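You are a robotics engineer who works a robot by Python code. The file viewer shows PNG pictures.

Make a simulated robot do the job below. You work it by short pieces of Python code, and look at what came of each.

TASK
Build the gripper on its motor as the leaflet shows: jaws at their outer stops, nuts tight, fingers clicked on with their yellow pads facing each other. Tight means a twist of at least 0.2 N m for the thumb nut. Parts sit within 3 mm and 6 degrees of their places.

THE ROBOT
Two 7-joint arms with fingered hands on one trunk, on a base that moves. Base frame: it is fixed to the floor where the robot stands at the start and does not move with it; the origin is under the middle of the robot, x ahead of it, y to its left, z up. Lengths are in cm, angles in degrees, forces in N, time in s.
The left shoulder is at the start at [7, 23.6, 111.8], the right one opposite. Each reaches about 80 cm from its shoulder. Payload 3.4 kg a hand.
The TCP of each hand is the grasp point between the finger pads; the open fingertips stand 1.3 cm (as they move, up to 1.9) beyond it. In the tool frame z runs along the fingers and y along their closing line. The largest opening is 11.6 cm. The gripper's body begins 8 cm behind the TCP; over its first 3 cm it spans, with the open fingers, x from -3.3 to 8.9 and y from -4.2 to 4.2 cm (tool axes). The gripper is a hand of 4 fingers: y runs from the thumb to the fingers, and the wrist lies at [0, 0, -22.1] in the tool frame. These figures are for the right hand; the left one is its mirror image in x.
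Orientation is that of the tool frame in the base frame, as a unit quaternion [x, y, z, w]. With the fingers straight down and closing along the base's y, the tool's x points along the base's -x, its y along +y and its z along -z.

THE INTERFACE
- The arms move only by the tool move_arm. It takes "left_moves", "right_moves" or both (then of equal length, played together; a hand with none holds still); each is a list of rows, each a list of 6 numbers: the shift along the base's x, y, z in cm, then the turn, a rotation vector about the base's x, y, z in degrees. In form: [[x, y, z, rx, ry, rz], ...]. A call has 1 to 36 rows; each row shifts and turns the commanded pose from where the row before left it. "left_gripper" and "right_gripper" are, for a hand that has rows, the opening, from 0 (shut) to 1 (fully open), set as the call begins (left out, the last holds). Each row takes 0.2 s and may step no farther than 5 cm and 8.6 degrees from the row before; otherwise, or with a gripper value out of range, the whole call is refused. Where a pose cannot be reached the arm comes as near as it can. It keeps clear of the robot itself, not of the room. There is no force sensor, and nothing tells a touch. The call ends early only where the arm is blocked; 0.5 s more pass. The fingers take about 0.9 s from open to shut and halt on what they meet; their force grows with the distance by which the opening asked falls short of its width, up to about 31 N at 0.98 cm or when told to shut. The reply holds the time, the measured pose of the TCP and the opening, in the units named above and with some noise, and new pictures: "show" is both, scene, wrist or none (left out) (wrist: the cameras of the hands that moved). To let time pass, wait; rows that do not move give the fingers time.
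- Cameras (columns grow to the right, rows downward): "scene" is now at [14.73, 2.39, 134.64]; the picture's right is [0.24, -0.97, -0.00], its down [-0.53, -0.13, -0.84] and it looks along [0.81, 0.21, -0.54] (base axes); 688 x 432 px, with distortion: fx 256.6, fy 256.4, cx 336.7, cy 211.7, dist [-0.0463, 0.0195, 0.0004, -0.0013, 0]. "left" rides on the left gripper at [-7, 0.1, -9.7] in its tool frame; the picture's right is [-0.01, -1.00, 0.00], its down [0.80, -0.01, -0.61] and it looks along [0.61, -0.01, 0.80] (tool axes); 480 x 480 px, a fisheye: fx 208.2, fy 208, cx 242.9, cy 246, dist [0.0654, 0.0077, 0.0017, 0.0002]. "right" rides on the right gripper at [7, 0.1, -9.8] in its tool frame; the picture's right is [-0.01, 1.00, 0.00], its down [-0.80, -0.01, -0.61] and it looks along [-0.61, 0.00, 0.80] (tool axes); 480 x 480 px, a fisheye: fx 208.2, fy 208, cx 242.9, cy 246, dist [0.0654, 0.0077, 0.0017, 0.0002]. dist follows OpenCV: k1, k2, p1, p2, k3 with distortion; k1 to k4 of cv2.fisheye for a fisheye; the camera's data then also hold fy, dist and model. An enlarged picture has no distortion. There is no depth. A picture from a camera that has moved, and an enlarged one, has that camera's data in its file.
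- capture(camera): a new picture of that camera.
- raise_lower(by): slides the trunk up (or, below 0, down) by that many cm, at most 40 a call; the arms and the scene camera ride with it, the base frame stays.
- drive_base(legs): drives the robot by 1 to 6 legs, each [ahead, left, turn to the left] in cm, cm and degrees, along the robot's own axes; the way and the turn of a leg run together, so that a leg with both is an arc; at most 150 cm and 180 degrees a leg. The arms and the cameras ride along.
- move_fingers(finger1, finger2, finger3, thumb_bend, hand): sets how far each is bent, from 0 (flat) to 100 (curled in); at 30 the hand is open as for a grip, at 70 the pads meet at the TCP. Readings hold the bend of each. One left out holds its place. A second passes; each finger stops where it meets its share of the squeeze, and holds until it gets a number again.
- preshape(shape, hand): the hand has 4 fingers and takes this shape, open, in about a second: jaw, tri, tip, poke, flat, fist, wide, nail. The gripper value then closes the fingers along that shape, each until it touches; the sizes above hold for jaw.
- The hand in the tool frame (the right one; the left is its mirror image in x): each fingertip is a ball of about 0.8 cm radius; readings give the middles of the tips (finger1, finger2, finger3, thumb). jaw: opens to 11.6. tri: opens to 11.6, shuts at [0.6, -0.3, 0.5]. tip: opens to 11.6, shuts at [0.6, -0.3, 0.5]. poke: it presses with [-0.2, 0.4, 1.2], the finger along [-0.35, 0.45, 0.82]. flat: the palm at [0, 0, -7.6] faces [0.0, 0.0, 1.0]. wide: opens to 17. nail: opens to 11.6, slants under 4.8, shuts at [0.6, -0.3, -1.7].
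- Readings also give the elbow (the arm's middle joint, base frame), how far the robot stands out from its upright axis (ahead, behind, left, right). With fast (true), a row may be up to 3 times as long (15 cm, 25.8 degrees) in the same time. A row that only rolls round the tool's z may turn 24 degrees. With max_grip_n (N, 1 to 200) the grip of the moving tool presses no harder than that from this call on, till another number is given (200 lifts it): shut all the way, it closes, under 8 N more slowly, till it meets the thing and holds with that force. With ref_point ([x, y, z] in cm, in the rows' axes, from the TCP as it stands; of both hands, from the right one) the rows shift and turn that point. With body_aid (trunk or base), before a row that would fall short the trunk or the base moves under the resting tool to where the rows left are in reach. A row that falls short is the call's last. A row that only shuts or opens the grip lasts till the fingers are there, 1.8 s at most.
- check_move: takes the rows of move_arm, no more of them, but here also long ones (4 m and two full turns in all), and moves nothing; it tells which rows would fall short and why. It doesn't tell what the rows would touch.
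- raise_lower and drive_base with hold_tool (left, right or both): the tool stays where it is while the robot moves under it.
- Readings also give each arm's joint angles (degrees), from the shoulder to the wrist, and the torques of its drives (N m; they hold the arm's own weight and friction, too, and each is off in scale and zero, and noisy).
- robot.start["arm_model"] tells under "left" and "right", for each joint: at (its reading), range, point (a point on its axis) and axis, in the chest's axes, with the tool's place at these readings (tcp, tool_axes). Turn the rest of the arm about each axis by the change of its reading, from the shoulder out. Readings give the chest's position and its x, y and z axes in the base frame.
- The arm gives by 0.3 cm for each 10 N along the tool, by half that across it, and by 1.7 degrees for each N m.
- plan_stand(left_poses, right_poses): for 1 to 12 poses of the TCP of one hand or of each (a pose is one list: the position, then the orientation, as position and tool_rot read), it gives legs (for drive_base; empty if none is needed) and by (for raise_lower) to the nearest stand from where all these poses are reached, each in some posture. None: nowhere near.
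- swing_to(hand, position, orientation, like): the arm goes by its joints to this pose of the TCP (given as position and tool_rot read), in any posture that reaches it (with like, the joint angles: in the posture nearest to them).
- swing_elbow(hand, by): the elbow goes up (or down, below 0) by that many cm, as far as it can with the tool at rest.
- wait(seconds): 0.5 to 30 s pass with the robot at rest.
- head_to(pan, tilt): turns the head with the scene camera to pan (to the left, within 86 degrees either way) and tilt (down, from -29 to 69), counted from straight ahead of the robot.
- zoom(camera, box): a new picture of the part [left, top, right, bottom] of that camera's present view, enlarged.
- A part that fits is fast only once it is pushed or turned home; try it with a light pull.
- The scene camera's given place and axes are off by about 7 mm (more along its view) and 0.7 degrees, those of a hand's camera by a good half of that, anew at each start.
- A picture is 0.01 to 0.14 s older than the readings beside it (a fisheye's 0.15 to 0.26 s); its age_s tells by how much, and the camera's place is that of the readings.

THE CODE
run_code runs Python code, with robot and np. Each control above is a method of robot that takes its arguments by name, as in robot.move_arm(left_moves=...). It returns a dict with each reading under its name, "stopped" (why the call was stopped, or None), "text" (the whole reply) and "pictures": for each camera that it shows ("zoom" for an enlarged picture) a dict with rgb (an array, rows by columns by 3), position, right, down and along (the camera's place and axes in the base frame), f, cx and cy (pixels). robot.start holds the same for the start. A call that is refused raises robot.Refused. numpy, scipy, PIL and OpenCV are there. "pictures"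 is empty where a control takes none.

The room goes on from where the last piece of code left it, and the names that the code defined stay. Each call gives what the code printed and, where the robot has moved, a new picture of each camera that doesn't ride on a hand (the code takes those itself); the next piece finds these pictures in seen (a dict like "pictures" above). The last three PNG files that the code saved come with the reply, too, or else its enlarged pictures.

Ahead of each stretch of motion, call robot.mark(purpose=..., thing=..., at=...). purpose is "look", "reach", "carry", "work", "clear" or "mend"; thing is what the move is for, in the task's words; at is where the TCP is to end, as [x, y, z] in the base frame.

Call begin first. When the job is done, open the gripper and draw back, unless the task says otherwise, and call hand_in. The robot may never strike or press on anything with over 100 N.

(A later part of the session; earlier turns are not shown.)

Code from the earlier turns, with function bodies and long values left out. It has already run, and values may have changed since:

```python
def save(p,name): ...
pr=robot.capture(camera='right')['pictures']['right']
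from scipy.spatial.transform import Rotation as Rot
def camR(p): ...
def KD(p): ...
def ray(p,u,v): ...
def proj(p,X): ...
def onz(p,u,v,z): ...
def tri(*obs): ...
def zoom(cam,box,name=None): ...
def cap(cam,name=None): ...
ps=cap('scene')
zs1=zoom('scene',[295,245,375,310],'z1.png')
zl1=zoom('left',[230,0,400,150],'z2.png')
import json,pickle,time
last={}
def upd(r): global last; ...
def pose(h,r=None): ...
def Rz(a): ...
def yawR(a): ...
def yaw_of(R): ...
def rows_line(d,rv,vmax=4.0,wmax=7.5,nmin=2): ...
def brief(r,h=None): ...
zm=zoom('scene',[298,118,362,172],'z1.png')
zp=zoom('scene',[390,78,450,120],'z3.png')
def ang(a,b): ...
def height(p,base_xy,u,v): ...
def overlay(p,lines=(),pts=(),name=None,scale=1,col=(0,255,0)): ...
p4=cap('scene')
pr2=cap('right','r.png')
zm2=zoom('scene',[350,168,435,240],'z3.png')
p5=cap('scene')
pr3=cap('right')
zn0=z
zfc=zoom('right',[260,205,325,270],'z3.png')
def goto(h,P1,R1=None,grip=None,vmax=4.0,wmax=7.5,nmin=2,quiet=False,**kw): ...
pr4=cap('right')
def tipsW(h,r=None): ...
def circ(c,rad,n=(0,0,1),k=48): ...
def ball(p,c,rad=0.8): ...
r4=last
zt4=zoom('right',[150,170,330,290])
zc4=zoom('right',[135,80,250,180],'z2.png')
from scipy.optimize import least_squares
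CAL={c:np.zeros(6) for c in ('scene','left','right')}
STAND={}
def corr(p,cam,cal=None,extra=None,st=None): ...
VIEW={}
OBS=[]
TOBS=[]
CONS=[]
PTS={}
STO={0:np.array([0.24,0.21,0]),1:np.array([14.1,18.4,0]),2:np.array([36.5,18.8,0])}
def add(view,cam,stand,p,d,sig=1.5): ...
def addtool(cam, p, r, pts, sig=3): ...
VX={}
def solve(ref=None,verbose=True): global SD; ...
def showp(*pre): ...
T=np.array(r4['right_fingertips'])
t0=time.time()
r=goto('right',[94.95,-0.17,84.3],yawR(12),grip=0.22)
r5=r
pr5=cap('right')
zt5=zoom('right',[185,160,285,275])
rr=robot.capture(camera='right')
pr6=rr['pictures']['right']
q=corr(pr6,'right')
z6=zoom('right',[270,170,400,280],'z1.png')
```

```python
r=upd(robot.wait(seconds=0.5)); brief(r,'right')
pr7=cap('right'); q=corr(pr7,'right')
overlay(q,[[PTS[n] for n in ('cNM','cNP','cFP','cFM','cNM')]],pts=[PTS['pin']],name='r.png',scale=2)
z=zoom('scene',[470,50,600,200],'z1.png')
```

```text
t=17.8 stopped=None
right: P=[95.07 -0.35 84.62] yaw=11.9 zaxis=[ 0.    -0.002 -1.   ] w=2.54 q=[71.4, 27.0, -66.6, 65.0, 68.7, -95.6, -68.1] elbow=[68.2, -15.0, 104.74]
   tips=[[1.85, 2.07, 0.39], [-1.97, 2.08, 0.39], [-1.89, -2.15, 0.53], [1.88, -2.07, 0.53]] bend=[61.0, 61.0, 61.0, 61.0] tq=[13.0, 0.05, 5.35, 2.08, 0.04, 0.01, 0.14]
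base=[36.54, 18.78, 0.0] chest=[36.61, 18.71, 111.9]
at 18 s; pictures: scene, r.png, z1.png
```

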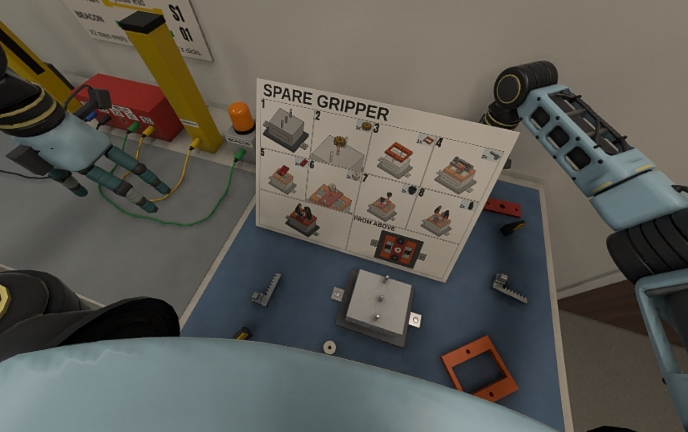

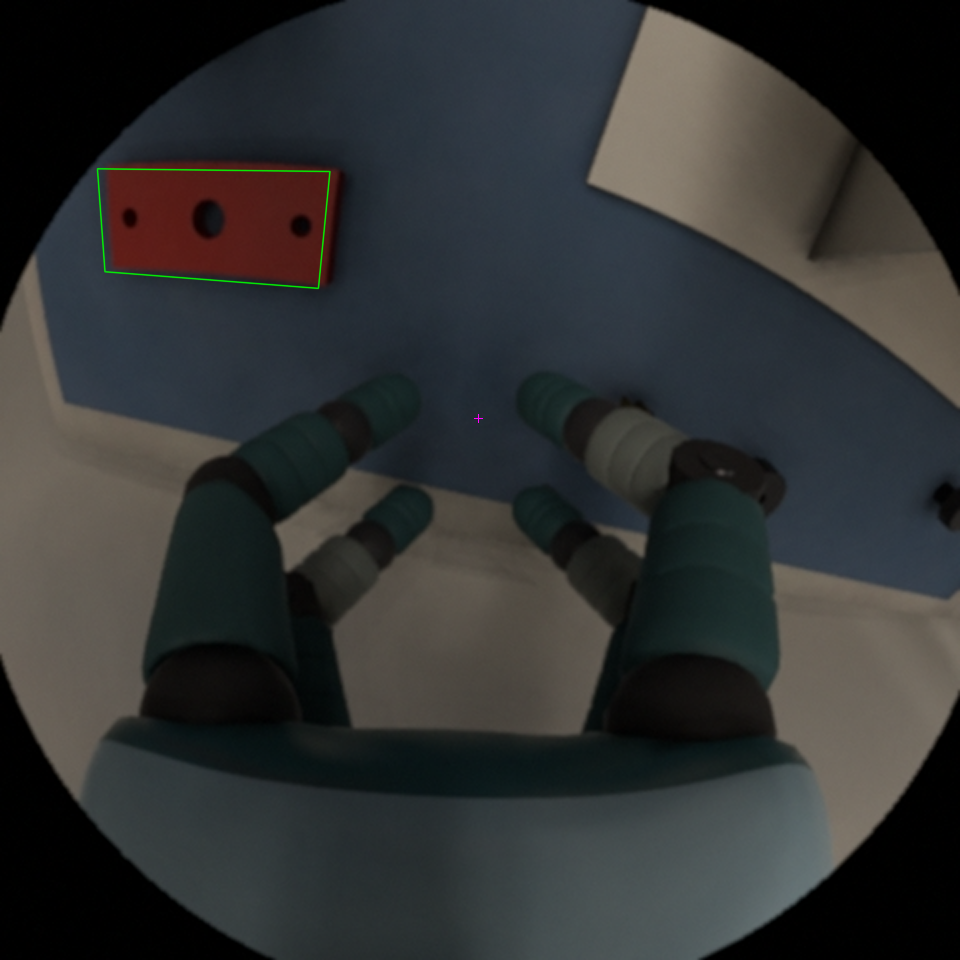

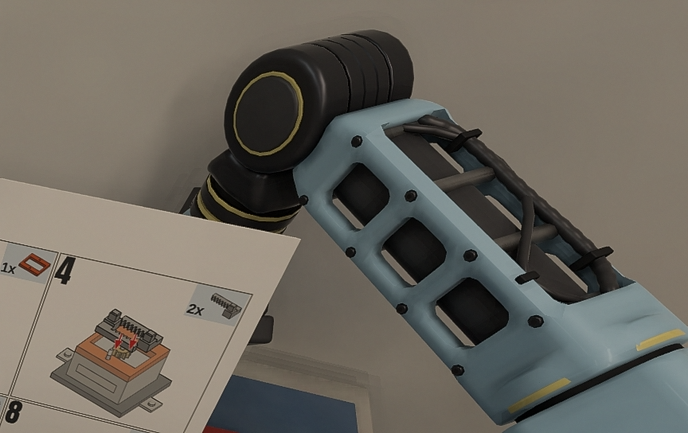

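```python
q=corr(pr6,'right')
print('pinion near edge',onz(corr(z6,'right'),120,172,80.0),'nut1',onz(corr(z6,'right'),363,331,82.0),'nut2',onz(q,955/2,508/2,81.3),onz(corr(pr4,'right'),915/2,492/2,81.5))
print('nut2 tri',tri((corr(pr4,'right'),921/2,493/2),(corr(zn0,'right'),240,232)))
print('foot corner',onz(q,586/2,184/2,80.3),'rib',onz(q,808/2,259/2,80.3), 'mat back',onz(q,470/2,498/2,80),onz(q,900/2,592/2,80))
sc=lambda p:corr(p,'scene')
TR=tri((sc(p5),518,132),(sc(ps),397,167),(corr(pr3,'right'),465,362),(sc(p4),501,55))[0]; TL=tri((sc(p5),258,80),(sc(p4),298,23))[0]
BR=onz(sc(p5),445,282,80.2); BL=onz(sc(p5),256,227,80.2); print(TR,TL,BR,BL)
uu,vv=np.meshgrid(np.linspace(0,1,42),np.linspace(0,1,31))
BOARD=((1-vv)[...,None]*(BR+(BL-BR)*uu[...,None])+vv[...,None]*(TR+(TL-TR)*uu[...,None])).reshape(-1,3)
def segd(a,b,Q):
    a=np.array(a,float);b=np.array(b,float);t=np.clip((Q-a)@(b-a)/np.dot(b-a,b-a),0,1); return np.linalg.norm(Q-a-t[:,None]*(b-a),axis=1).min()
def shoulder(h,r=None):
    r=r or last; return np.array(r['chest position'])+np.array(r['chest axes']).T@[6.66,23.6*(1 if h=='left' else -1),0]
def wrist(h,r=None):
    P,R=pose(h,r); return P+R.apply([0,0,-22.1])
def swivel(h,r=None):
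    r=r or last; S=shoulder(h,r);W=wrist(h,r);E=np.array(r[h+'_elbow']); n=(W-S)/np.linalg.norm(W-S)
    up=np.array([0,0,1.])-n*n[2];up/=np.linalg.norm(up); out=np.cross(n,up)*(1 if h=='right' else -1)
    return np.degrees(np.arctan2((E-S)@up,(E-S)@out))
def elbow_at(h,S,W,sw,L1=27.5,L2=30.5):
    S=np.array(S,float);W=np.array(W,float);d=np.linalg.norm(W-S);n=(W-S)/d;a=(L1**2-L2**2+d*d)/(2*d);hh=np.sqrt(max(L1**2-a*a,0))
    up=np.array([0,0,1.])-n*n[2];up/=np.linalg.norm(up); out=np.cross(n,up)*(1 if h=='right' else -1)
    return S+a*n+hh*(np.cos(np.radians(sw))*out+np.sin(np.radians(sw))*up)
def clr(h): return round(segd(last[h+'_elbow'],wrist(h),BOARD),1)
print('now',swivel('right'),clr('right'))
S=shoulder('right');W=np.array([95,4.8,103.5])
for dx,dz in [(0,0),(8,0),(8,10),(8,18)]:
    print(dx,dz,[round(segd(elbow_at('right',S+[dx,0,dz],W,sw),W,BOARD),1) for sw in (-25,0,25,50,80)])
```

```text
pinion near edge [93.703  4.684 80.   ] nut1 [95.812 11.601 82.   ] nut2 [93.685 28.765 81.3  ] [93.493 28.52  81.5  ]
nut2 tri (array([93.153, 28.077, 82.306]), [0.11, 0.11])
foot corner [87.077  1.35  80.3  ] rib [86.591  9.723 80.3  ] mat back [99.516  0.158 80.   ] [102.364  34.707  80.   ]
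[ 82.721   1.866 106.42 ] [ 85.019  42.997 106.713] [68.049  2.536 80.2  ] [70.541 44.476 80.2  ]
now -21.18531090241163 7.8
0 0 [np.float64(4.5), np.float64(4.4), np.float64(4.1), np.float64(3.9), np.float64(4.0)]
8 0 [np.float64(7.6), np.float64(7.5), np.float64(7.3), np.float64(7.2), np.float64(7.2)]
8 10 [np.float64(6.1), np.float64(6.9), np.float64(7.6), np.float64(8.1), np.float64(8.4)]
8 18 [np.float64(5.0), np.float64(6.4), np.float64(7.5), np.float64(8.3), np.float64(8.6)]
at 18 s; pictures: none, as the robot has not moved
```

```python
print('beacon',tri((sc(p5),240,108),(sc(p4),274,62)),'post',tri((sc(p5),141,20),(sc(ps),210,128)))
robot.mark(purpose="reach",thing="pinion",at=[95.0,4.8,81.4])
r=upd(robot.drive_base(legs=[[8,0,0]],hold_tool='right')); brief(r); print(swivel('right'),clr('right'))
P,R=pose('right')
print('pred',segd(elbow_at('right',shoulder('right'),[94.9,4.9,106.4],swivel('right')),[94.9,4.9,106.4],BOARD))
```

```text
beacon (array([94.164, 55.293, 92.441]), [0.17, 0.17]) post (array([ 91.043,  66.807, 110.998]), [0.09, 0.09])
t=20.2 stopped=None
left: P=[72.19 60.67 97.93] yaw=0.2 zaxis=[-0.004 -0.    -1.   ] w=11.59 q=[70.8, 115.8, -57.5, 131.7, 106.3, -95.6, 109.1] elbow=[42.56, 68.06, 116.46]
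   tips=[[-1.91, 6.59, 0.44], [1.95, 6.6, 0.52], [1.86, -6.62, 0.48], [-1.86, -6.57, 0.52]] bend=[30.0, 30.0, 30.0, 30.0] tq=[1.89, 2.45, 5.89, -1.46, -0.06, -0.02, 0.0]
right: P=[95.   -0.44 84.57] yaw=11.9 zaxis=[ 0.002  0.    -1.   ] w=2.54 q=[64.0, 40.4, -64.3, 93.2, 70.6, -98.7, -54.8] elbow=[72.36, -20.81, 103.11]
   tips=[[1.92, 2.05, 0.44], [-1.88, 2.08, 0.5], [-1.89, -2.15, 0.53], [1.88, -2.07, 0.53]] bend=[61.0, 61.0, 61.0, 61.0] tq=[11.73, 1.04, 5.56, 1.88, 0.09, -0.01, 0.13]
base=[44.3, 18.54, 0.1] chest=[44.67, 18.67, 111.75]
-19.533448051646864 9.9
pred 6.996359571478495
at 20 s; pictures: scene
```

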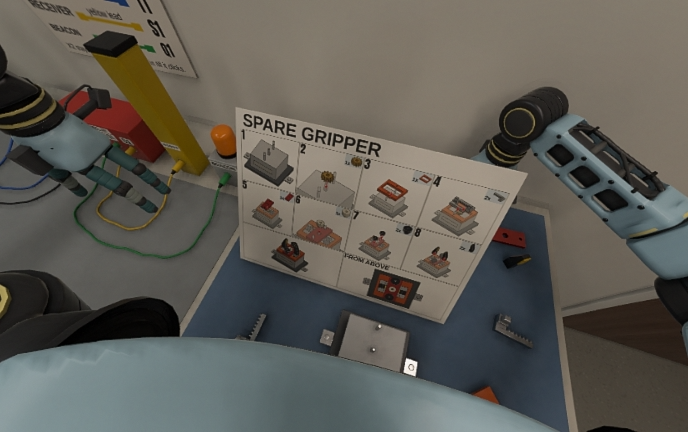

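```python
r=goto('right',[95.0,4.9,84.2],yawR(12),vmax=1.6); print(swivel('right'),clr('right'))
r8=r
pr8=cap('right'); overlay(pr8,name='r.png',scale=2)
zt8=zoom('right',[185,160,285,275]); q=corr(zt8,'right')
overlay(q,[ball(q,t) for t in tipsW('right')],name='z1.png',scale=2)
```

```text
t=21.7 stopped=None
right: P=[95.12  4.92 84.27] yaw=11.8 zaxis=[ 0.  0. -1.] w=2.54 q=[64.8, 32.1, -66.0, 90.3, 68.5, -99.4, -49.8] elbow=[74.01, -17.31, 102.29]
   tips=[[1.92, 2.05, 0.44], [-1.88, 2.08, 0.5], [-1.89, -2.15, 0.53], [1.88, -2.07, 0.53]] bend=[61.0, 61.0, 61.0, 61.0] tq=[12.12, 0.3, 5.67, 2.12, 0.11, 0.04, 0.11]
base=[44.29, 18.54, 0.1] chest=[44.7, 18.7, 111.75]
-22.568382320965338 7.0
at 22 s; pictures: scene, r.png, z1.png
```

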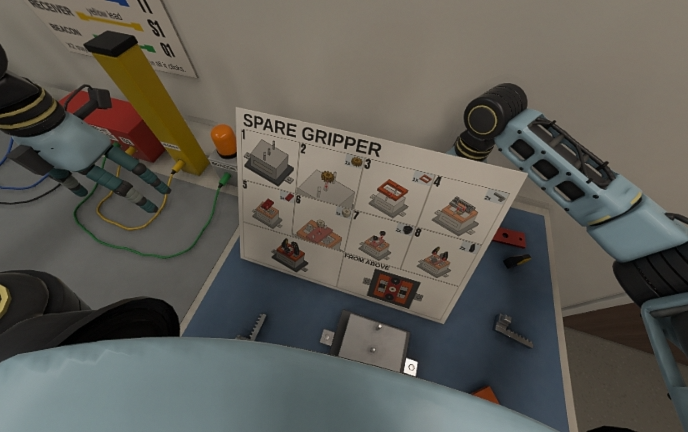

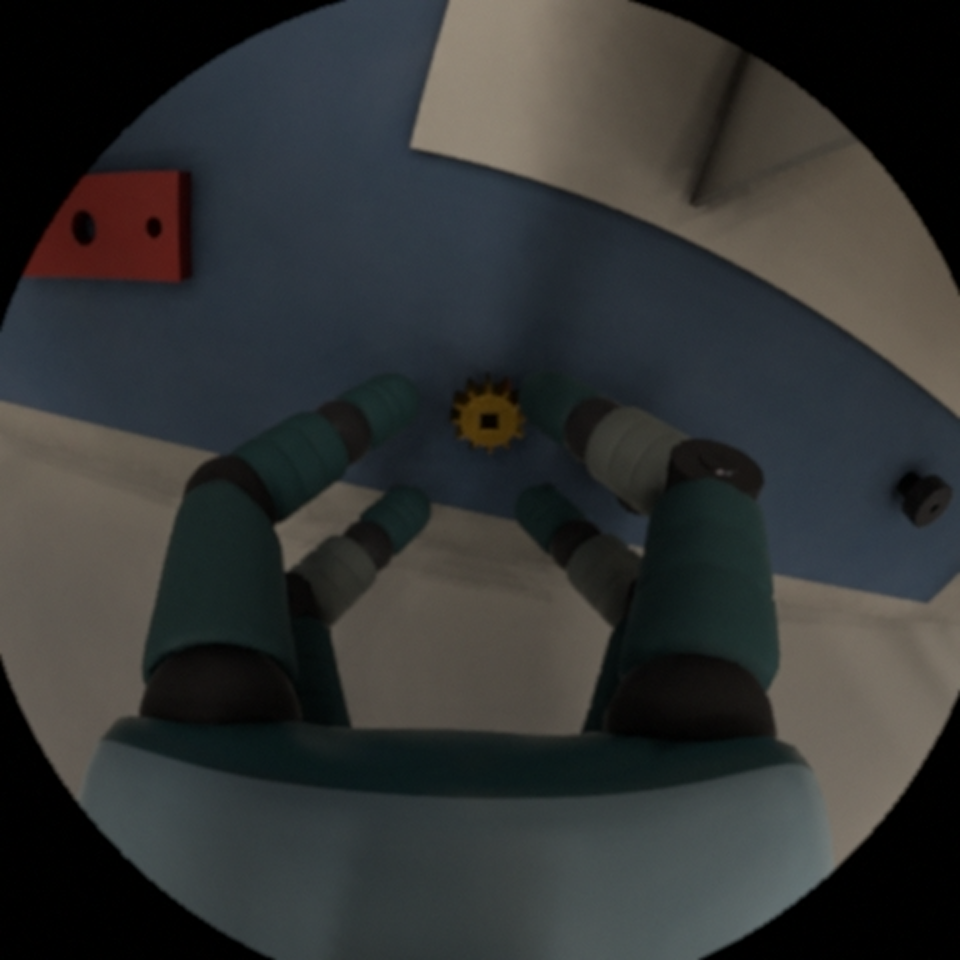

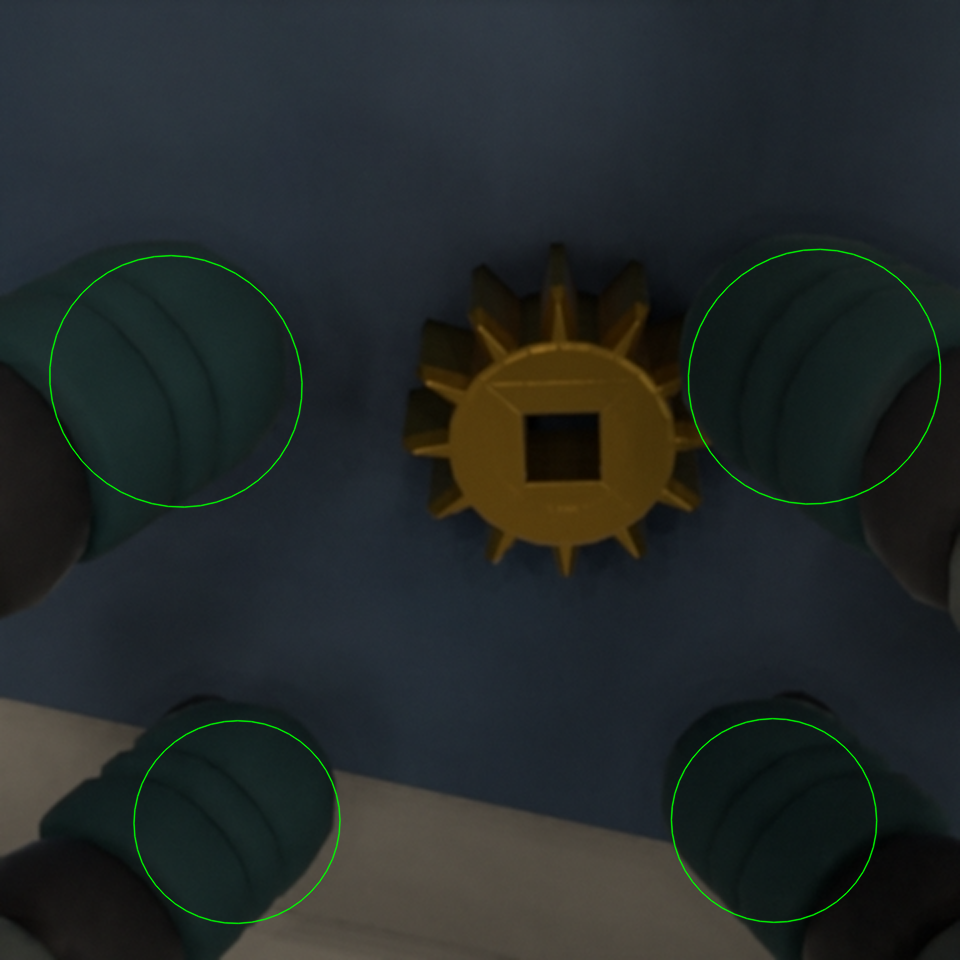

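```python
def camtool(p,r,h):
    P,R=pose(h,r); Rm=R.as_matrix(); return Rm.T@(p['position']-P),Rm.T@camR(p)
for p_,r_ in [(pr,robot.start),(pr4,r4),(zt4,r4),(pr5,r5),(pr8,r8),(zt8,r8)]:
    a,b=camtool(p_,r_,'right'); print(a,b.T.ravel())
print(robot.start['pictures'].keys())
q=corr(zt8,'right')
for zz in (81.0,81.1):
    sq=[onz(q,u/2,v/2,zz) for u,v in [(525,414),(599,412),(601,480),(527,483)]]; print(np.mean(sq,0),[ang(sq[i],sq[(i+1)%4]) for i in range(4)])
print('bottom tips',[onz(q,u/2,v/2,80) for u,v in [(557,244),(409,392),(633,262),(482,265),(427,321)]])
print('hub',[onz(q,u/2,v/2,81.05) for u,v in [(449,445),(675,442),(561,342),(565,545)]])
```

```text
[ 7.19 -0.12 -9.73] [-0.008  1.    -0.001 -0.795 -0.007 -0.606 -0.606 -0.004  0.795]
[ 7.011  0.013 -9.746] [-0.01   1.    -0.001 -0.796 -0.008 -0.605 -0.605 -0.006  0.796]
[ 7.011  0.013 -9.746] [-0.01   1.    -0.001 -0.796 -0.008 -0.605 -0.605 -0.006  0.796]
[ 6.973 -0.022 -9.512] [-0.009  1.     0.    -0.795 -0.007 -0.607 -0.607 -0.006  0.795]
[ 7.066  0.018 -9.52 ] [-0.009  1.     0.003 -0.795 -0.005 -0.607 -0.607 -0.008  0.795]
[ 7.066  0.018 -9.52 ] [-0.009  1.     0.003 -0.795 -0.005 -0.607 -0.607 -0.008  0.795]
dict_keys(['scene', 'right', 'left'])
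[95.092  5.376 81.   ] [(103.0, 0.62), (13.9, 0.65), (-76.0, 0.64), (-167.7, 0.66)]
[95.04   5.364 81.1  ] [(103.0, 0.62), (13.9, 0.64), (-76.0, 0.64), (-167.7, 0.65)]
bottom tips [array([93.722,  5.048, 80.   ]), array([95.332,  4.01 , 80.   ]), array([93.75 ,  5.718, 80.   ]), array([94.03 ,  4.453, 80.   ]), array([94.627,  4.067, 80.   ])]
hub [array([95.231,  4.413, 81.05 ]), array([94.825,  6.293, 81.05 ]), array([94.126,  5.161, 81.05 ]), array([96.006,  5.581, 81.05 ])]
at 22 s; pictures: none, as the robot has not moved
```

```python
AM=robot.start['arm_model']
def fk(h,qq):
    m=AM[h]; Rm=np.eye(3); t=np.zeros(3)
    for i in range(7):
        Ri=Rot.from_rotvec(np.array(m['axis'][i])/np.linalg.norm(m['axis'][i])*(qq[i]-m['at'][i]),degrees=True).as_matrix(); pt=np.array(m['point'][i])
        t=t+Rm@(pt-Ri@pt); Rm=Rm@Ri
    return t+Rm@np.array(m['tcp']),Rm@np.array(m['tool_axes']).T
def fkW(h,r):
    t,Rm=fk(h,r[h+'_joint angles']); C=np.array(r['chest axes']).T; return np.array(r['chest position'])+C@t,C@Rm
CT=np.array([7,0.1,-9.8])
for nm,p_,r_ in [('0',pr,robot.start),('0s',robot.start['pictures']['right'],robot.start),('4',pr4,r4),('5',pr5,r5),('6',pr6,r5),('7',pr7,r5),('8',pr8,r8)]:
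    P,R=pose('right',r_); print(nm,'read',P,'cam-implied',p_['position']-R.apply(CT),'fk',fkW('right',r_)[0],p_['along'])
for i in range(3):
    p_=cap('right'); print(p_['position'],p_['along'],p_['right'],p_['age_s'])
```

```text
0 read [ 50.68 -19.53  99.76] cam-implied [ 50.49 -19.75  99.69] fk [ 50.185 -19.626 100.103] [ 0.606 -0.004 -0.795]
0s read [ 50.68 -19.53  99.76] cam-implied [ 50.49 -19.75  99.69] fk [ 50.185 -19.626 100.103] [ 0.606 -0.004 -0.795]
4 read [93.02 -5.12 89.86] cam-implied [93.027 -5.207 89.806] fk [92.683 -4.98  90.176] [ 0.591  0.121 -0.797]
5 read [95.03 -0.39 84.65] cam-implied [95.08  -0.504 84.362] fk [94.744 -0.248 84.835] [ 0.592  0.119 -0.797]
6 read [95.03 -0.39 84.65] cam-implied [95.08  -0.504 84.362] fk [94.744 -0.248 84.835] [ 0.592  0.119 -0.797]
7 read [95.03 -0.39 84.65] cam-implied [94.93  -0.334 84.222] fk [94.744 -0.248 84.835] [ 0.595  0.119 -0.795]
8 read [95.12  4.92 84.27] cam-implied [95.072  4.826 83.99 ] fk [94.855  4.916 84.202] [ 0.596  0.116 -0.795]
[88.2   3.49 93.79] [ 0.596  0.116 -0.795] [-0.196  0.981 -0.003] 0.207
[88.2   3.49 93.79] [ 0.596  0.116 -0.795] [-0.196  0.981 -0.003] 0.207
[88.2   3.49 93.79] [ 0.596  0.116 -0.795] [-0.196  0.981 -0.003] 0.207
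at 22 s; pictures: none, as the robot has not moved
```

```python
CAMT={}
Rs=np.mean([camtool(p_,r_,'right')[1] for p_,r_ in [(pr,robot.start),(pr2,robot.start),(pr4,r4),(pr5,r5),(pr7,r5),(pr8,r8)]],0)
CAMT['right']=(np.array([7,0.1,-9.8]),Rs)
print(Rs.T)
def toolcam(p,h):
    q=dict(p); t,Rm=CAMT[h]; q.update(position=t,right=Rm[:,0],down=Rm[:,1],along=Rm[:,2]); return corr(q,h)
def implied(p,h):
    t,Rm=CAMT[h]; M=camR(p)@np.linalg.inv(Rm); R=Rot.from_matrix(M); return p['position']-R.apply(t),R
def rel(h,d,rv=(0,0,0),grip=None,vmax=4.0,wmax=7.5,nmin=2,quiet=False,tail=0,**kw):
    a={h+'_moves':rows_line(d,rv,vmax,wmax,nmin)+[[0]*6]*tail}
    if grip is not None: a[h+'_gripper']=float(grip)
    r=upd(robot.move_arm(**a,**kw))
    if not quiet: brief(r,h)
    if r['stopped']: print(r['text'])
    return r
r=rel('right',[0,0.54,-2.6],[0,0,1.5],vmax=0.9)
r9=r
zt9=zoom('right',[185,170,285,285]); q=toolcam(zt9,'right'); print(implied(zt9,'right')[0])
overlay(q,[ball(q,t) for t in r['right_fingertips']]+[circ([0,0,0.35],0.95),circ([0,0,1.39],1.39)],name='z1.png',scale=2)
```

```text
[[-0.009  1.     0.001]
 [-0.795 -0.006 -0.607]
 [-0.607 -0.006  0.795]]
t=22.8 stopped=None
right: P=[94.94  5.41 81.74] yaw=13.4 zaxis=[-0.004 -0.002 -1.   ] w=2.54 q=[63.0, 31.0, -67.4, 88.5, 66.7, -96.8, -51.6] elbow=[74.17, -16.82, 102.02]
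   tips=[[1.92, 2.05, 0.44], [-1.88, 2.08, 0.5], [-1.89, -2.15, 0.53], [1.88, -2.07, 0.53]] bend=[61.0, 61.0, 61.0, 61.0] tq=[11.37, 0.47, 5.7, 2.65, 0.01, 0.04, 0.19]
base=[44.29, 18.54, 0.1] chest=[44.71, 18.69, 111.75]
[94.97   5.392 81.541]
at 23 s; pictures: scene, z1.png
```

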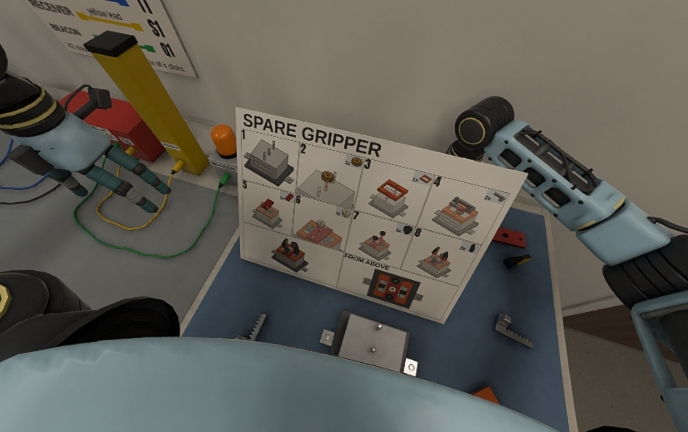

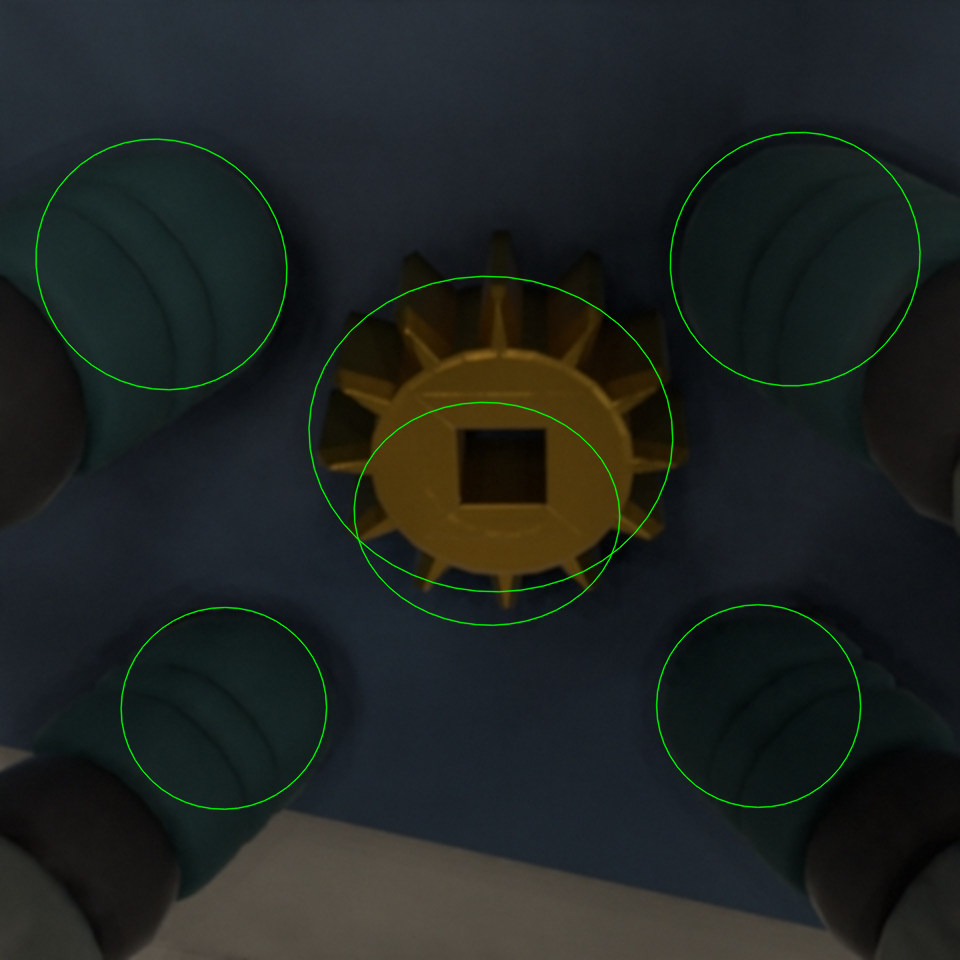

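```python
r=upd(robot.wait(seconds=0.5)); brief(r,'right')
zt9=zoom('right',[185,170,285,285]); q=toolcam(zt9,'right'); print(implied(zt9,'right')[0])
overlay(q,[ball(q,t) for t in r['right_fingertips']]+[circ([0,0,0.35],0.95),circ([0,0,1.39],1.39)],name='z1.png',scale=2)
```

```text
t=23.3 stopped=None
right: P=[94.95  5.39 81.69] yaw=13.4 zaxis=[-0.002 -0.002 -1.   ] w=2.54 q=[63.0, 31.0, -67.4, 88.5, 66.7, -96.7, -51.6] elbow=[74.0, -16.95, 101.43]
   tips=[[1.92, 2.05, 0.44], [-1.88, 2.08, 0.5], [-1.89, -2.15, 0.53], [1.88, -2.07, 0.53]] bend=[61.0, 61.0, 61.0, 61.0] tq=[11.49, 1.01, 5.59, 2.18, 0.04, 0.06, 0.12]
base=[44.29, 18.54, 0.1] chest=[44.7, 18.7, 111.75]
[95.01   5.381 81.459]
at 23 s; pictures: scene, z1.png
```

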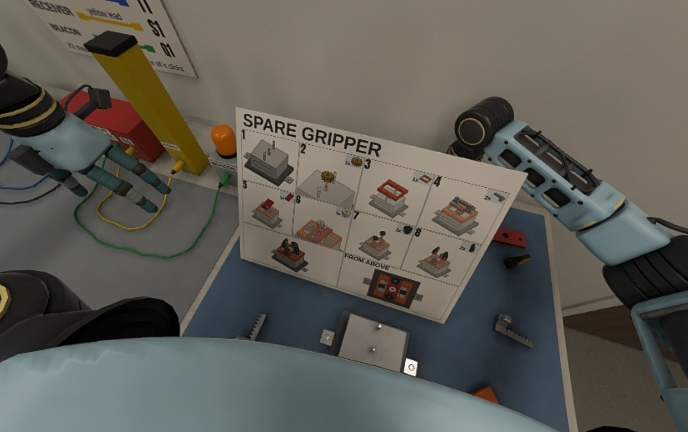

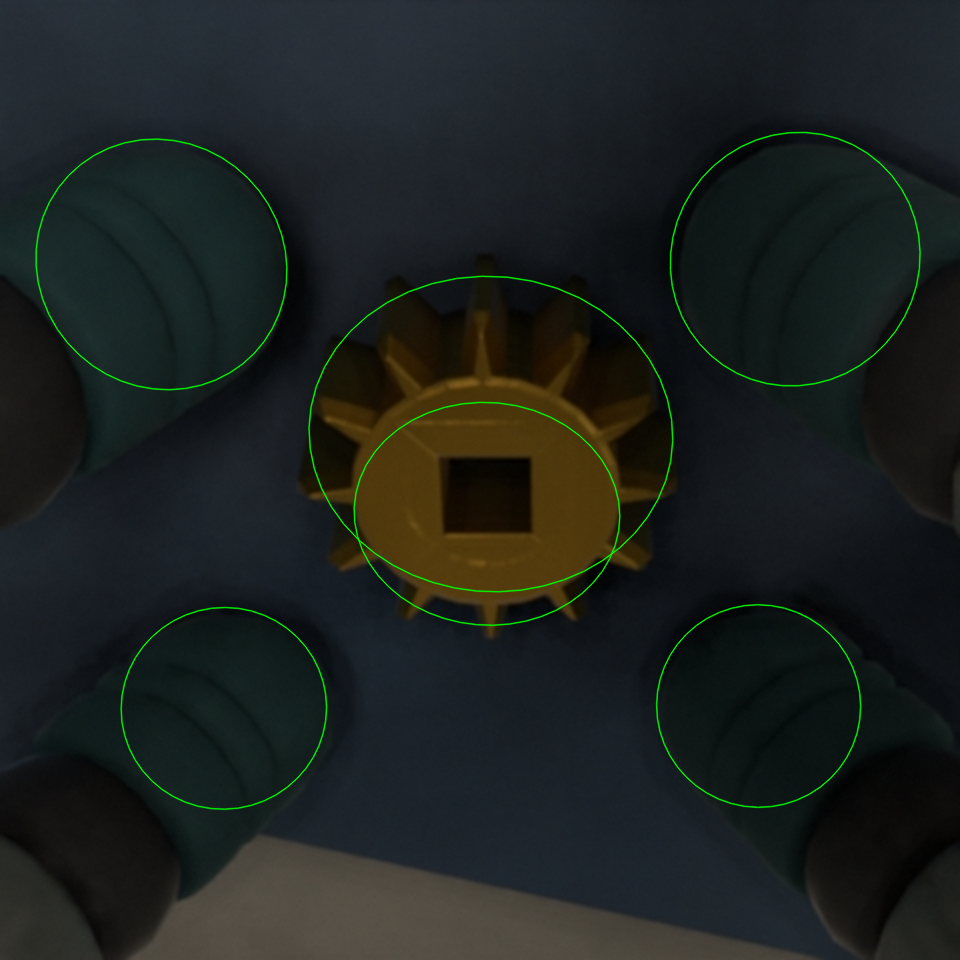

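```python
r=rel('right',[-0.12,-0.03,-0.15],quiet=True)
r=upd(robot.move_arm(right_moves=[[0]*6]*3,right_gripper=0.0,max_grip_n=10)); brief(r,'right')
r=upd(robot.wait(seconds=0.5)); brief(r,'right')
zt=zoom('right',[185,170,285,285]); q=toolcam(zt,'right'); print(implied(zt,'right')[0])
overlay(q,[ball(q,t) for t in r['right_fingertips']]+[circ([0,0,0.3],0.95)],name='z1.png',scale=2)
```

```text
t=25.7 stopped=None
right: P=[94.77  5.37 81.46] yaw=13.4 zaxis=[-0.004 -0.002 -1.   ] w=0.0 q=[62.6, 31.3, -67.5, 89.1, 66.5, -96.6, -51.4] elbow=[74.07, -16.89, 101.48]
   tips=[[1.89, 0.58, 0.46], [-1.86, 0.41, 0.44], [-1.88, -0.3, 0.29], [1.87, -0.5, 0.37]] bend=[71.0, 72.0, 72.0, 71.0] tq=[11.44, 0.88, 5.5, 2.62, 0.1, -0.01, 0.18]
base=[44.29, 18.54, 0.1] chest=[44.7, 18.69, 111.75]
t=26.2 stopped=None
right: P=[94.77  5.37 81.46] yaw=13.4 zaxis=[-0.004 -0.002 -1.   ] w=0.0 q=[62.6, 31.3, -67.5, 89.1, 66.5, -96.6, -51.4] elbow=[74.07, -16.89, 101.48]
   tips=[[1.89, 0.58, 0.46], [-1.96, 0.38, 0.23], [-1.88, -0.3, 0.29], [1.87, -0.5, 0.37]] bend=[71.0, 72.0, 72.0, 71.0] tq=[11.56, 0.36, 5.48, 2.14, 0.08, -0.03, 0.2]
base=[44.29, 18.54, 0.1] chest=[44.7, 18.7, 111.75]
[94.759  5.181 81.308]
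at 26 s; pictures: scene, z1.png
```

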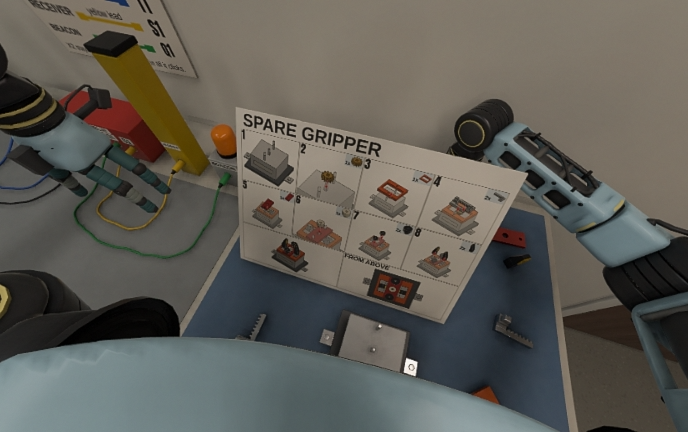

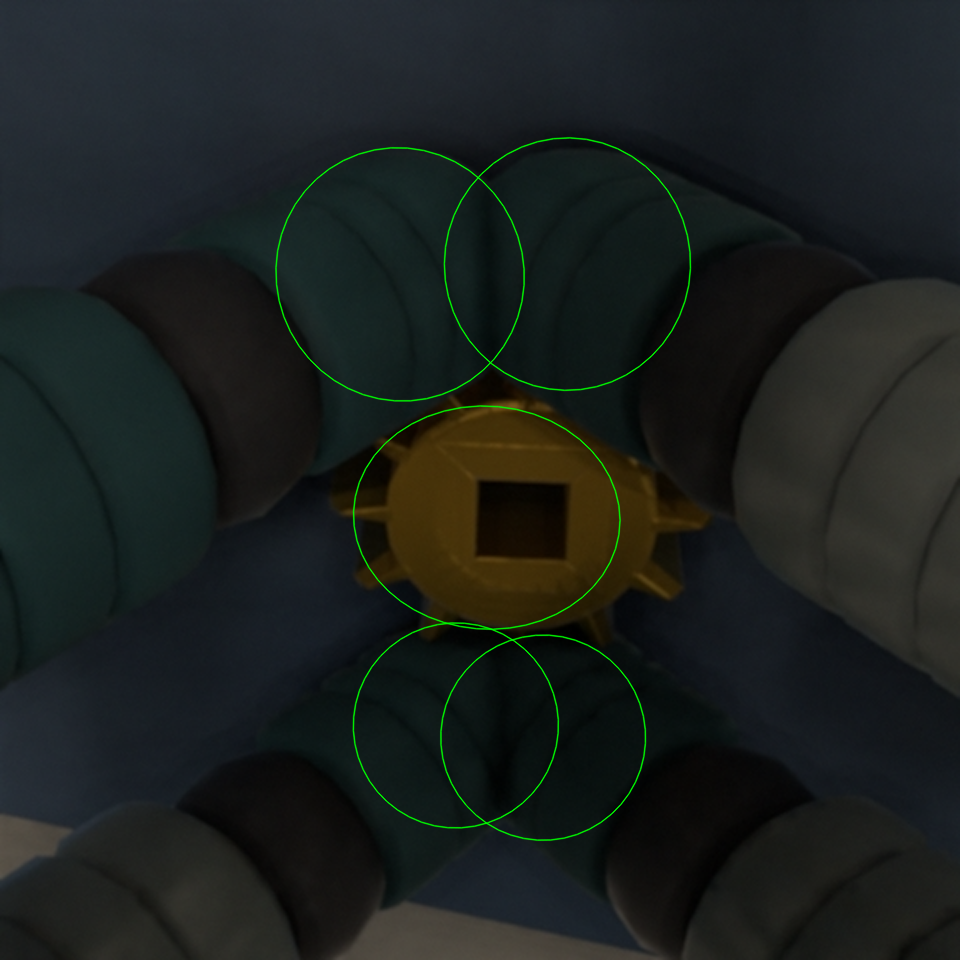

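```python
robot.mark(purpose="carry",thing="pinion",at=[60,15.6,87.4])
r=rel('right',[0,-0.3,3.0],vmax=0.8,tail=2)
zt=zoom('right',[185,170,285,285]); q=toolcam(zt,'right'); print(implied(zt,'right')[0])
overlay(q,[circ([0,0,0.3],0.95)],name='z1.png',scale=2)
```

```text
t=27.9 stopped=None
right: P=[94.9   5.16 84.35] yaw=13.4 zaxis=[-0.002 -0.002 -1.   ] w=0.0 q=[64.9, 31.8, -65.7, 90.3, 68.5, -99.9, -51.1] elbow=[73.99, -17.14, 102.18]
   tips=[[1.89, 0.58, 0.46], [-1.96, 0.38, 0.23], [-1.88, -0.3, 0.29], [1.87, -0.56, 0.4]] bend=[71.0, 72.0, 72.0, 71.0] tq=[12.1, 0.37, 5.56, 2.04, 0.06, -0.03, 0.12]
base=[44.29, 18.54, 0.1] chest=[44.7, 18.69, 111.75]
[94.85   4.98  84.135]
at 28 s; pictures: scene, z1.png
```

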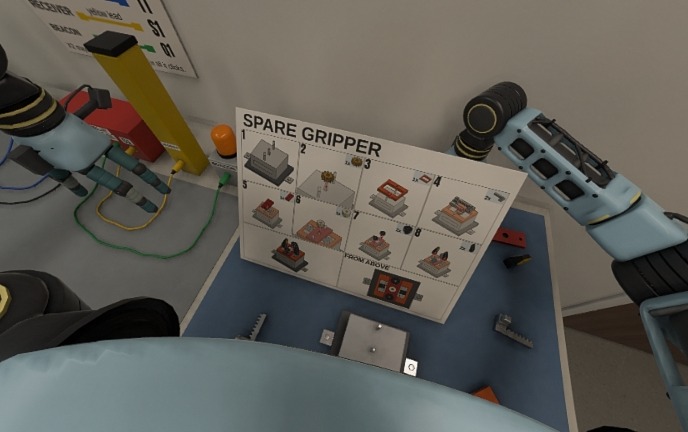

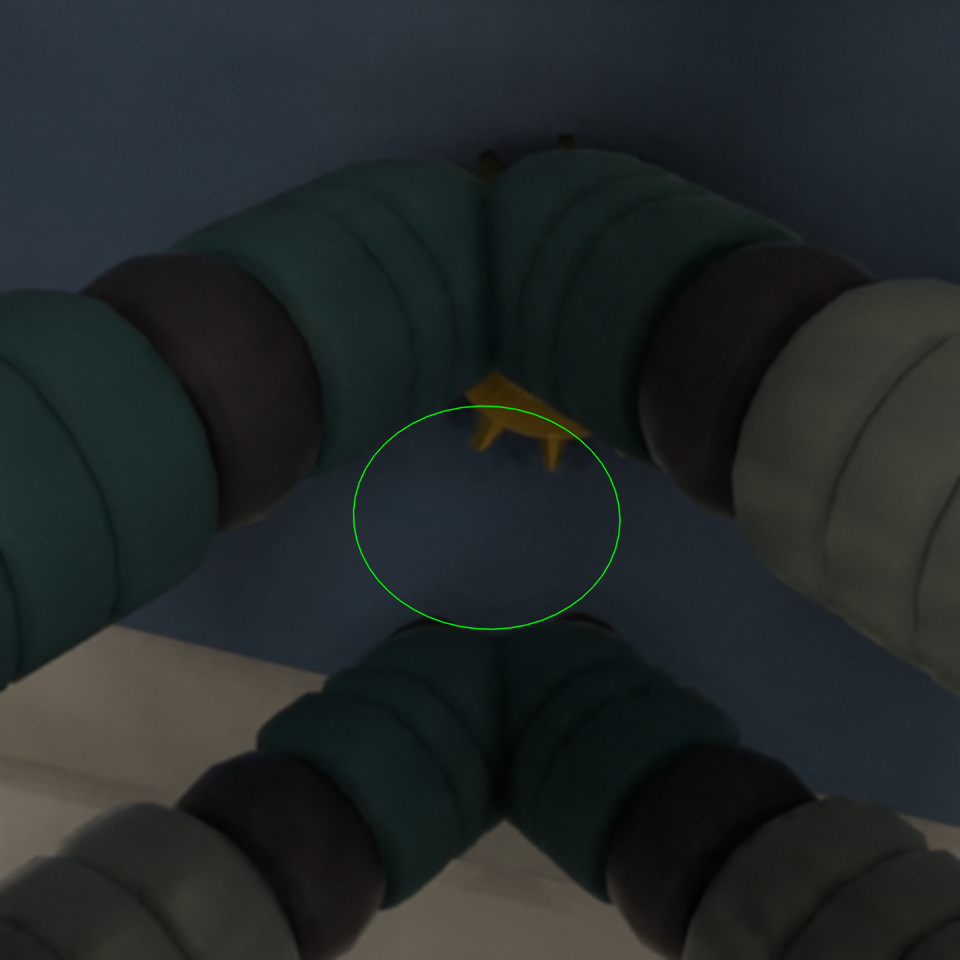

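```python
def onx(q,u,v,x):
    o,d=ray(q,u,v); return o+d*(x-o[0])/d[0]
q=toolcam(pr7,'right')
print('2.07',[onx(q,u/2,v/2,1.9) for u,v in [(385,403),(345,430),(228,495),(222,695),(548,402),(592,428),(707,700)]])
print('2.07 far',[onx(q,u/2,v/2,-1.9) for u,v in [(405,512),(372,543),(297,595),(540,512),(575,543)]])
print('3.2',[onx(q,u/2,v/2,1.9) for u,v in [(345,405),(305,435),(198,500),(218,695),(597,403),(635,430)]])
print('6.6',[onx(q,u/2,v/2,1.9) for u,v in [(238,412),(228,435),(186,500),(215,690),(707,405),(718,425)]])
p=cap('right'); overlay(p,name='r.png',scale=2)
zh=zoom('scene',[0,60,190,230],'z1.png')
```

```text
2.07 [array([ 1.9  , -2.201,  0.327]), array([ 1.9  , -2.894, -1.099]), array([ 1.9  , -4.769, -3.604]), array([ 1.9  , -2.84 , -7.702]), array([1.9  , 2.072, 0.251]), array([ 1.9  ,  2.938, -1.14 ]), array([ 1.9  ,  3.113, -7.701])]
2.07 far [array([-1.9  , -2.132,  0.376]), array([-1.9  , -2.913, -1.033]), array([-1.9  , -4.611, -3.071]), array([-1.9  ,  2.122,  0.336]), array([-1.9  ,  3.006, -1.072])]
3.2 [array([ 1.9  , -3.309,  0.307]), array([ 1.9  , -3.874, -1.269]), array([ 1.9  , -5.449, -3.766]), array([ 1.9  , -2.898, -7.711]), array([1.9  , 3.376, 0.237]), array([ 1.9  ,  3.982, -1.202])]
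6.6 [array([ 1.9  , -6.636,  0.285]), array([ 1.9  , -6.202, -1.066]), array([ 1.9  , -5.775, -3.766]), array([ 1.9  , -2.971, -7.65 ]), array([1.9  , 6.671, 0.376]), array([ 1.9  ,  6.426, -0.807])]
at 28 s; pictures: r.png, z1.png
```

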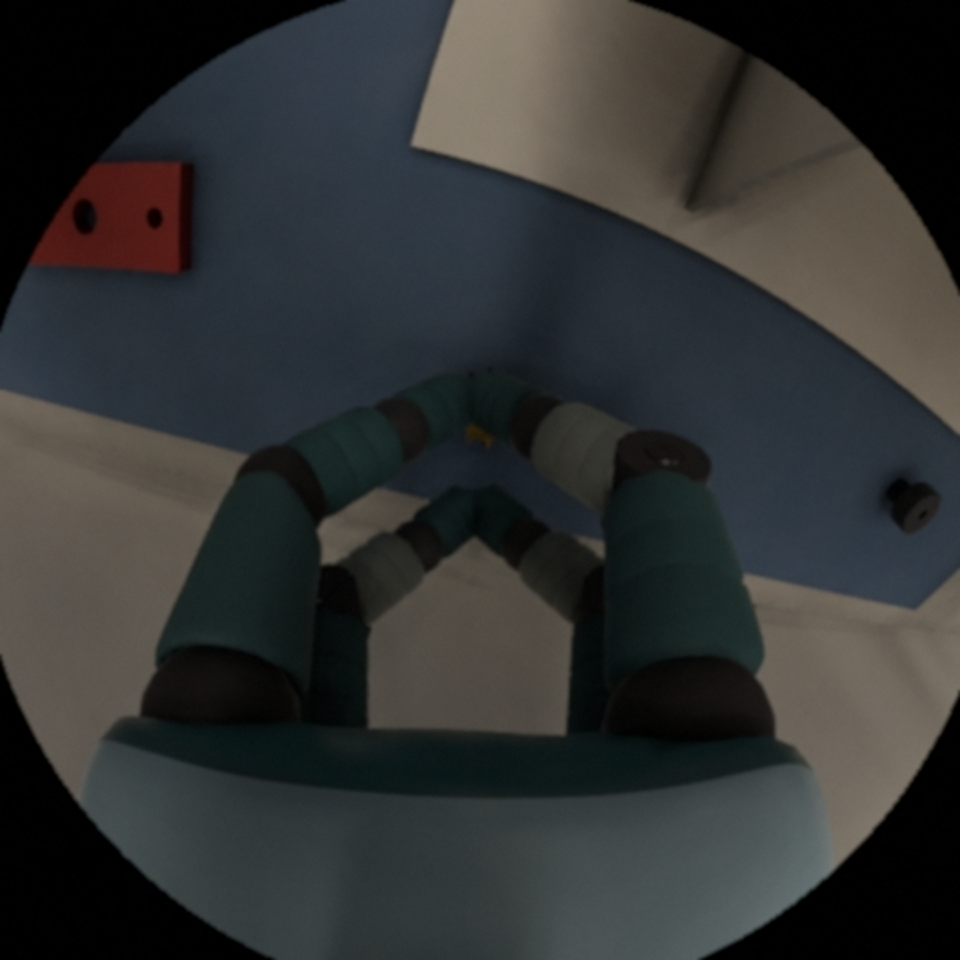

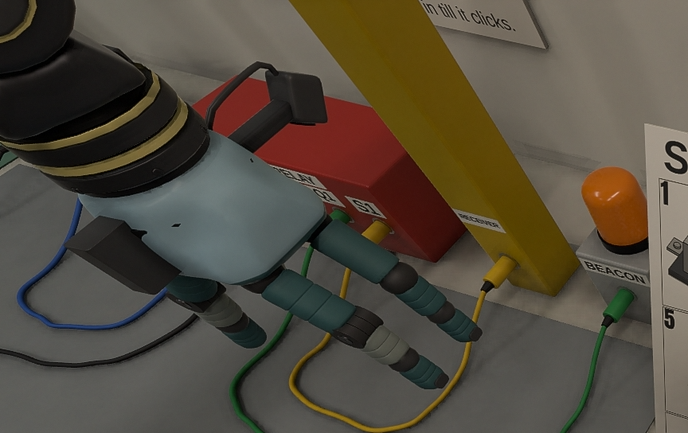

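```python
robot.mark(purpose="mend",thing="pinion",at=[96.6,4.4,81.3])
P,R=implied(p,'right'); print(P,yaw_of(R))
pinW=np.array([94.76,5.25,0])+Rz(13.3).apply([0.0,0.27,0]); print(pinW)
R1=yawR(-31.7); tgt=pinW-R1.apply([1.9,0,0]); d=tgt-P; d[2]=0; print(d)
print('pred',segd(elbow_at('right',shoulder('right'),[tgt[0],tgt[1],103.4],swivel('right')),[tgt[0],tgt[1],103.4],BOARD))
r=rel('right',d,[0,0,-45],grip=0.345,max_grip_n=20,tail=2); print(clr('right'))
zt=zoom('right',[185,130,285,245]); q=toolcam(zt,'right'); print(implied(zt,'right')[0])
overlay(q,[ball(q,t) for t in r['right_fingertips']]+[circ([1.9,0,3.1],0.95)],name='z1.png',scale=2)
```

```text
[94.85   4.98  84.135] 13.35872752235435
[94.698  5.513  0.   ]
[ 1.465 -0.466  0.   ]
pred 8.285106729247032
t=30.0 stopped=None
right: P=[96.36  4.76 84.38] yaw=-31.4 zaxis=[ 0.002 -0.001 -1.   ] w=3.91 q=[63.5, 29.6, -62.2, 86.5, 65.6, -101.3, -9.6] elbow=[74.46, -16.28, 101.84]
   tips=[[1.89, 2.78, 0.5], [-2.0, 2.75, 0.49], [-1.95, -2.72, 0.43], [1.8, -2.77, 0.47]] bend=[56.0, 56.0, 56.0, 57.0] tq=[11.55, 1.29, 5.48, 2.69, 0.04, 0.06, 0.13]
base=[44.29, 18.54, 0.1] chest=[44.71, 18.69, 111.72]
7.5
[96.272  4.675 84.414]
at 30 s; pictures: scene, z1.png
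```

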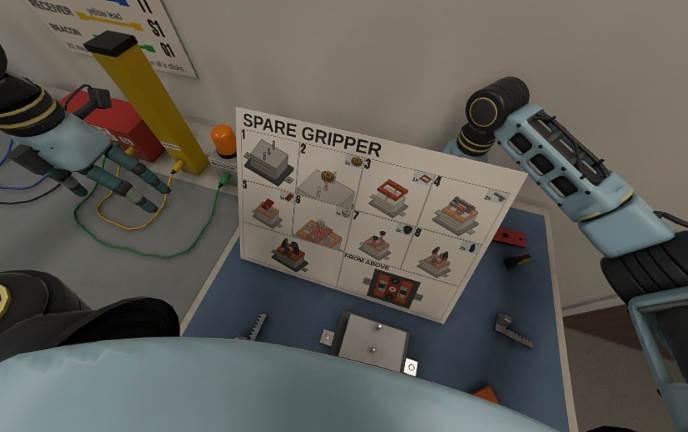

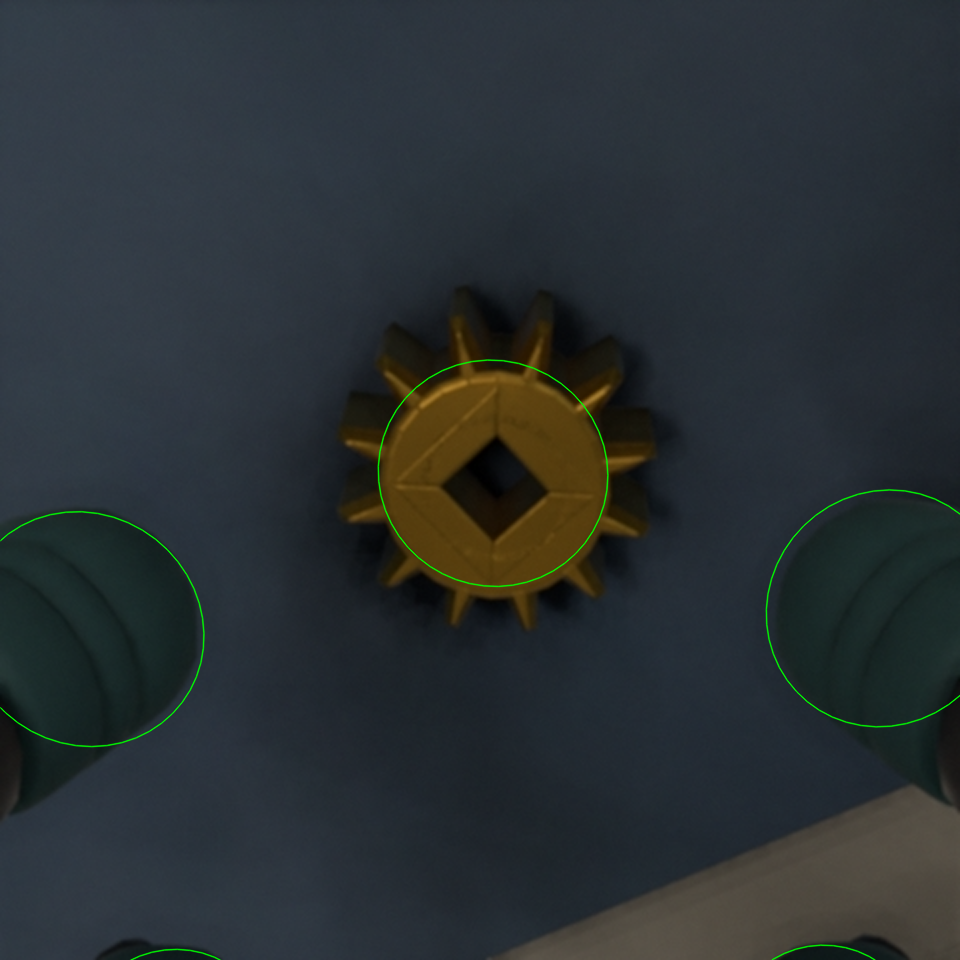

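```python
P,R=pose('right')
r=rel('right',R.apply([-0.1,0.03,0])+[0,0,-3.05],[0,0,-2],vmax=0.9,tail=2)
zt=zoom('right',[185,140,285,255]); q=toolcam(zt,'right'); print(implied(zt,'right')[0])
overlay(q,[ball(q,t) for t in r['right_fingertips']]+[circ([1.9,0,0.3],0.95)],name='z1.png',scale=2)
```

```text
t=31.5 stopped=None
right: P=[96.46  4.81 81.37] yaw=-33.4 zaxis=[-0.004 -0.005 -1.   ] w=3.91 q=[60.9, 28.7, -63.4, 84.2, 63.4, -98.1, -8.8] elbow=[73.88, -15.59, 100.64]
   tips=[[1.89, 2.78, 0.5], [-2.0, 2.75, 0.49], [-1.95, -2.72, 0.43], [1.8, -2.77, 0.47]] bend=[56.0, 56.0, 56.0, 57.0] tq=[11.35, 1.08, 5.21, 2.15, 0.09, 0.01, 0.17]
base=[44.29, 18.54, 0.1] chest=[44.7, 18.7, 111.72]
[96.368  4.656 81.112]
at 32 s; pictures: scene, z1.png
```

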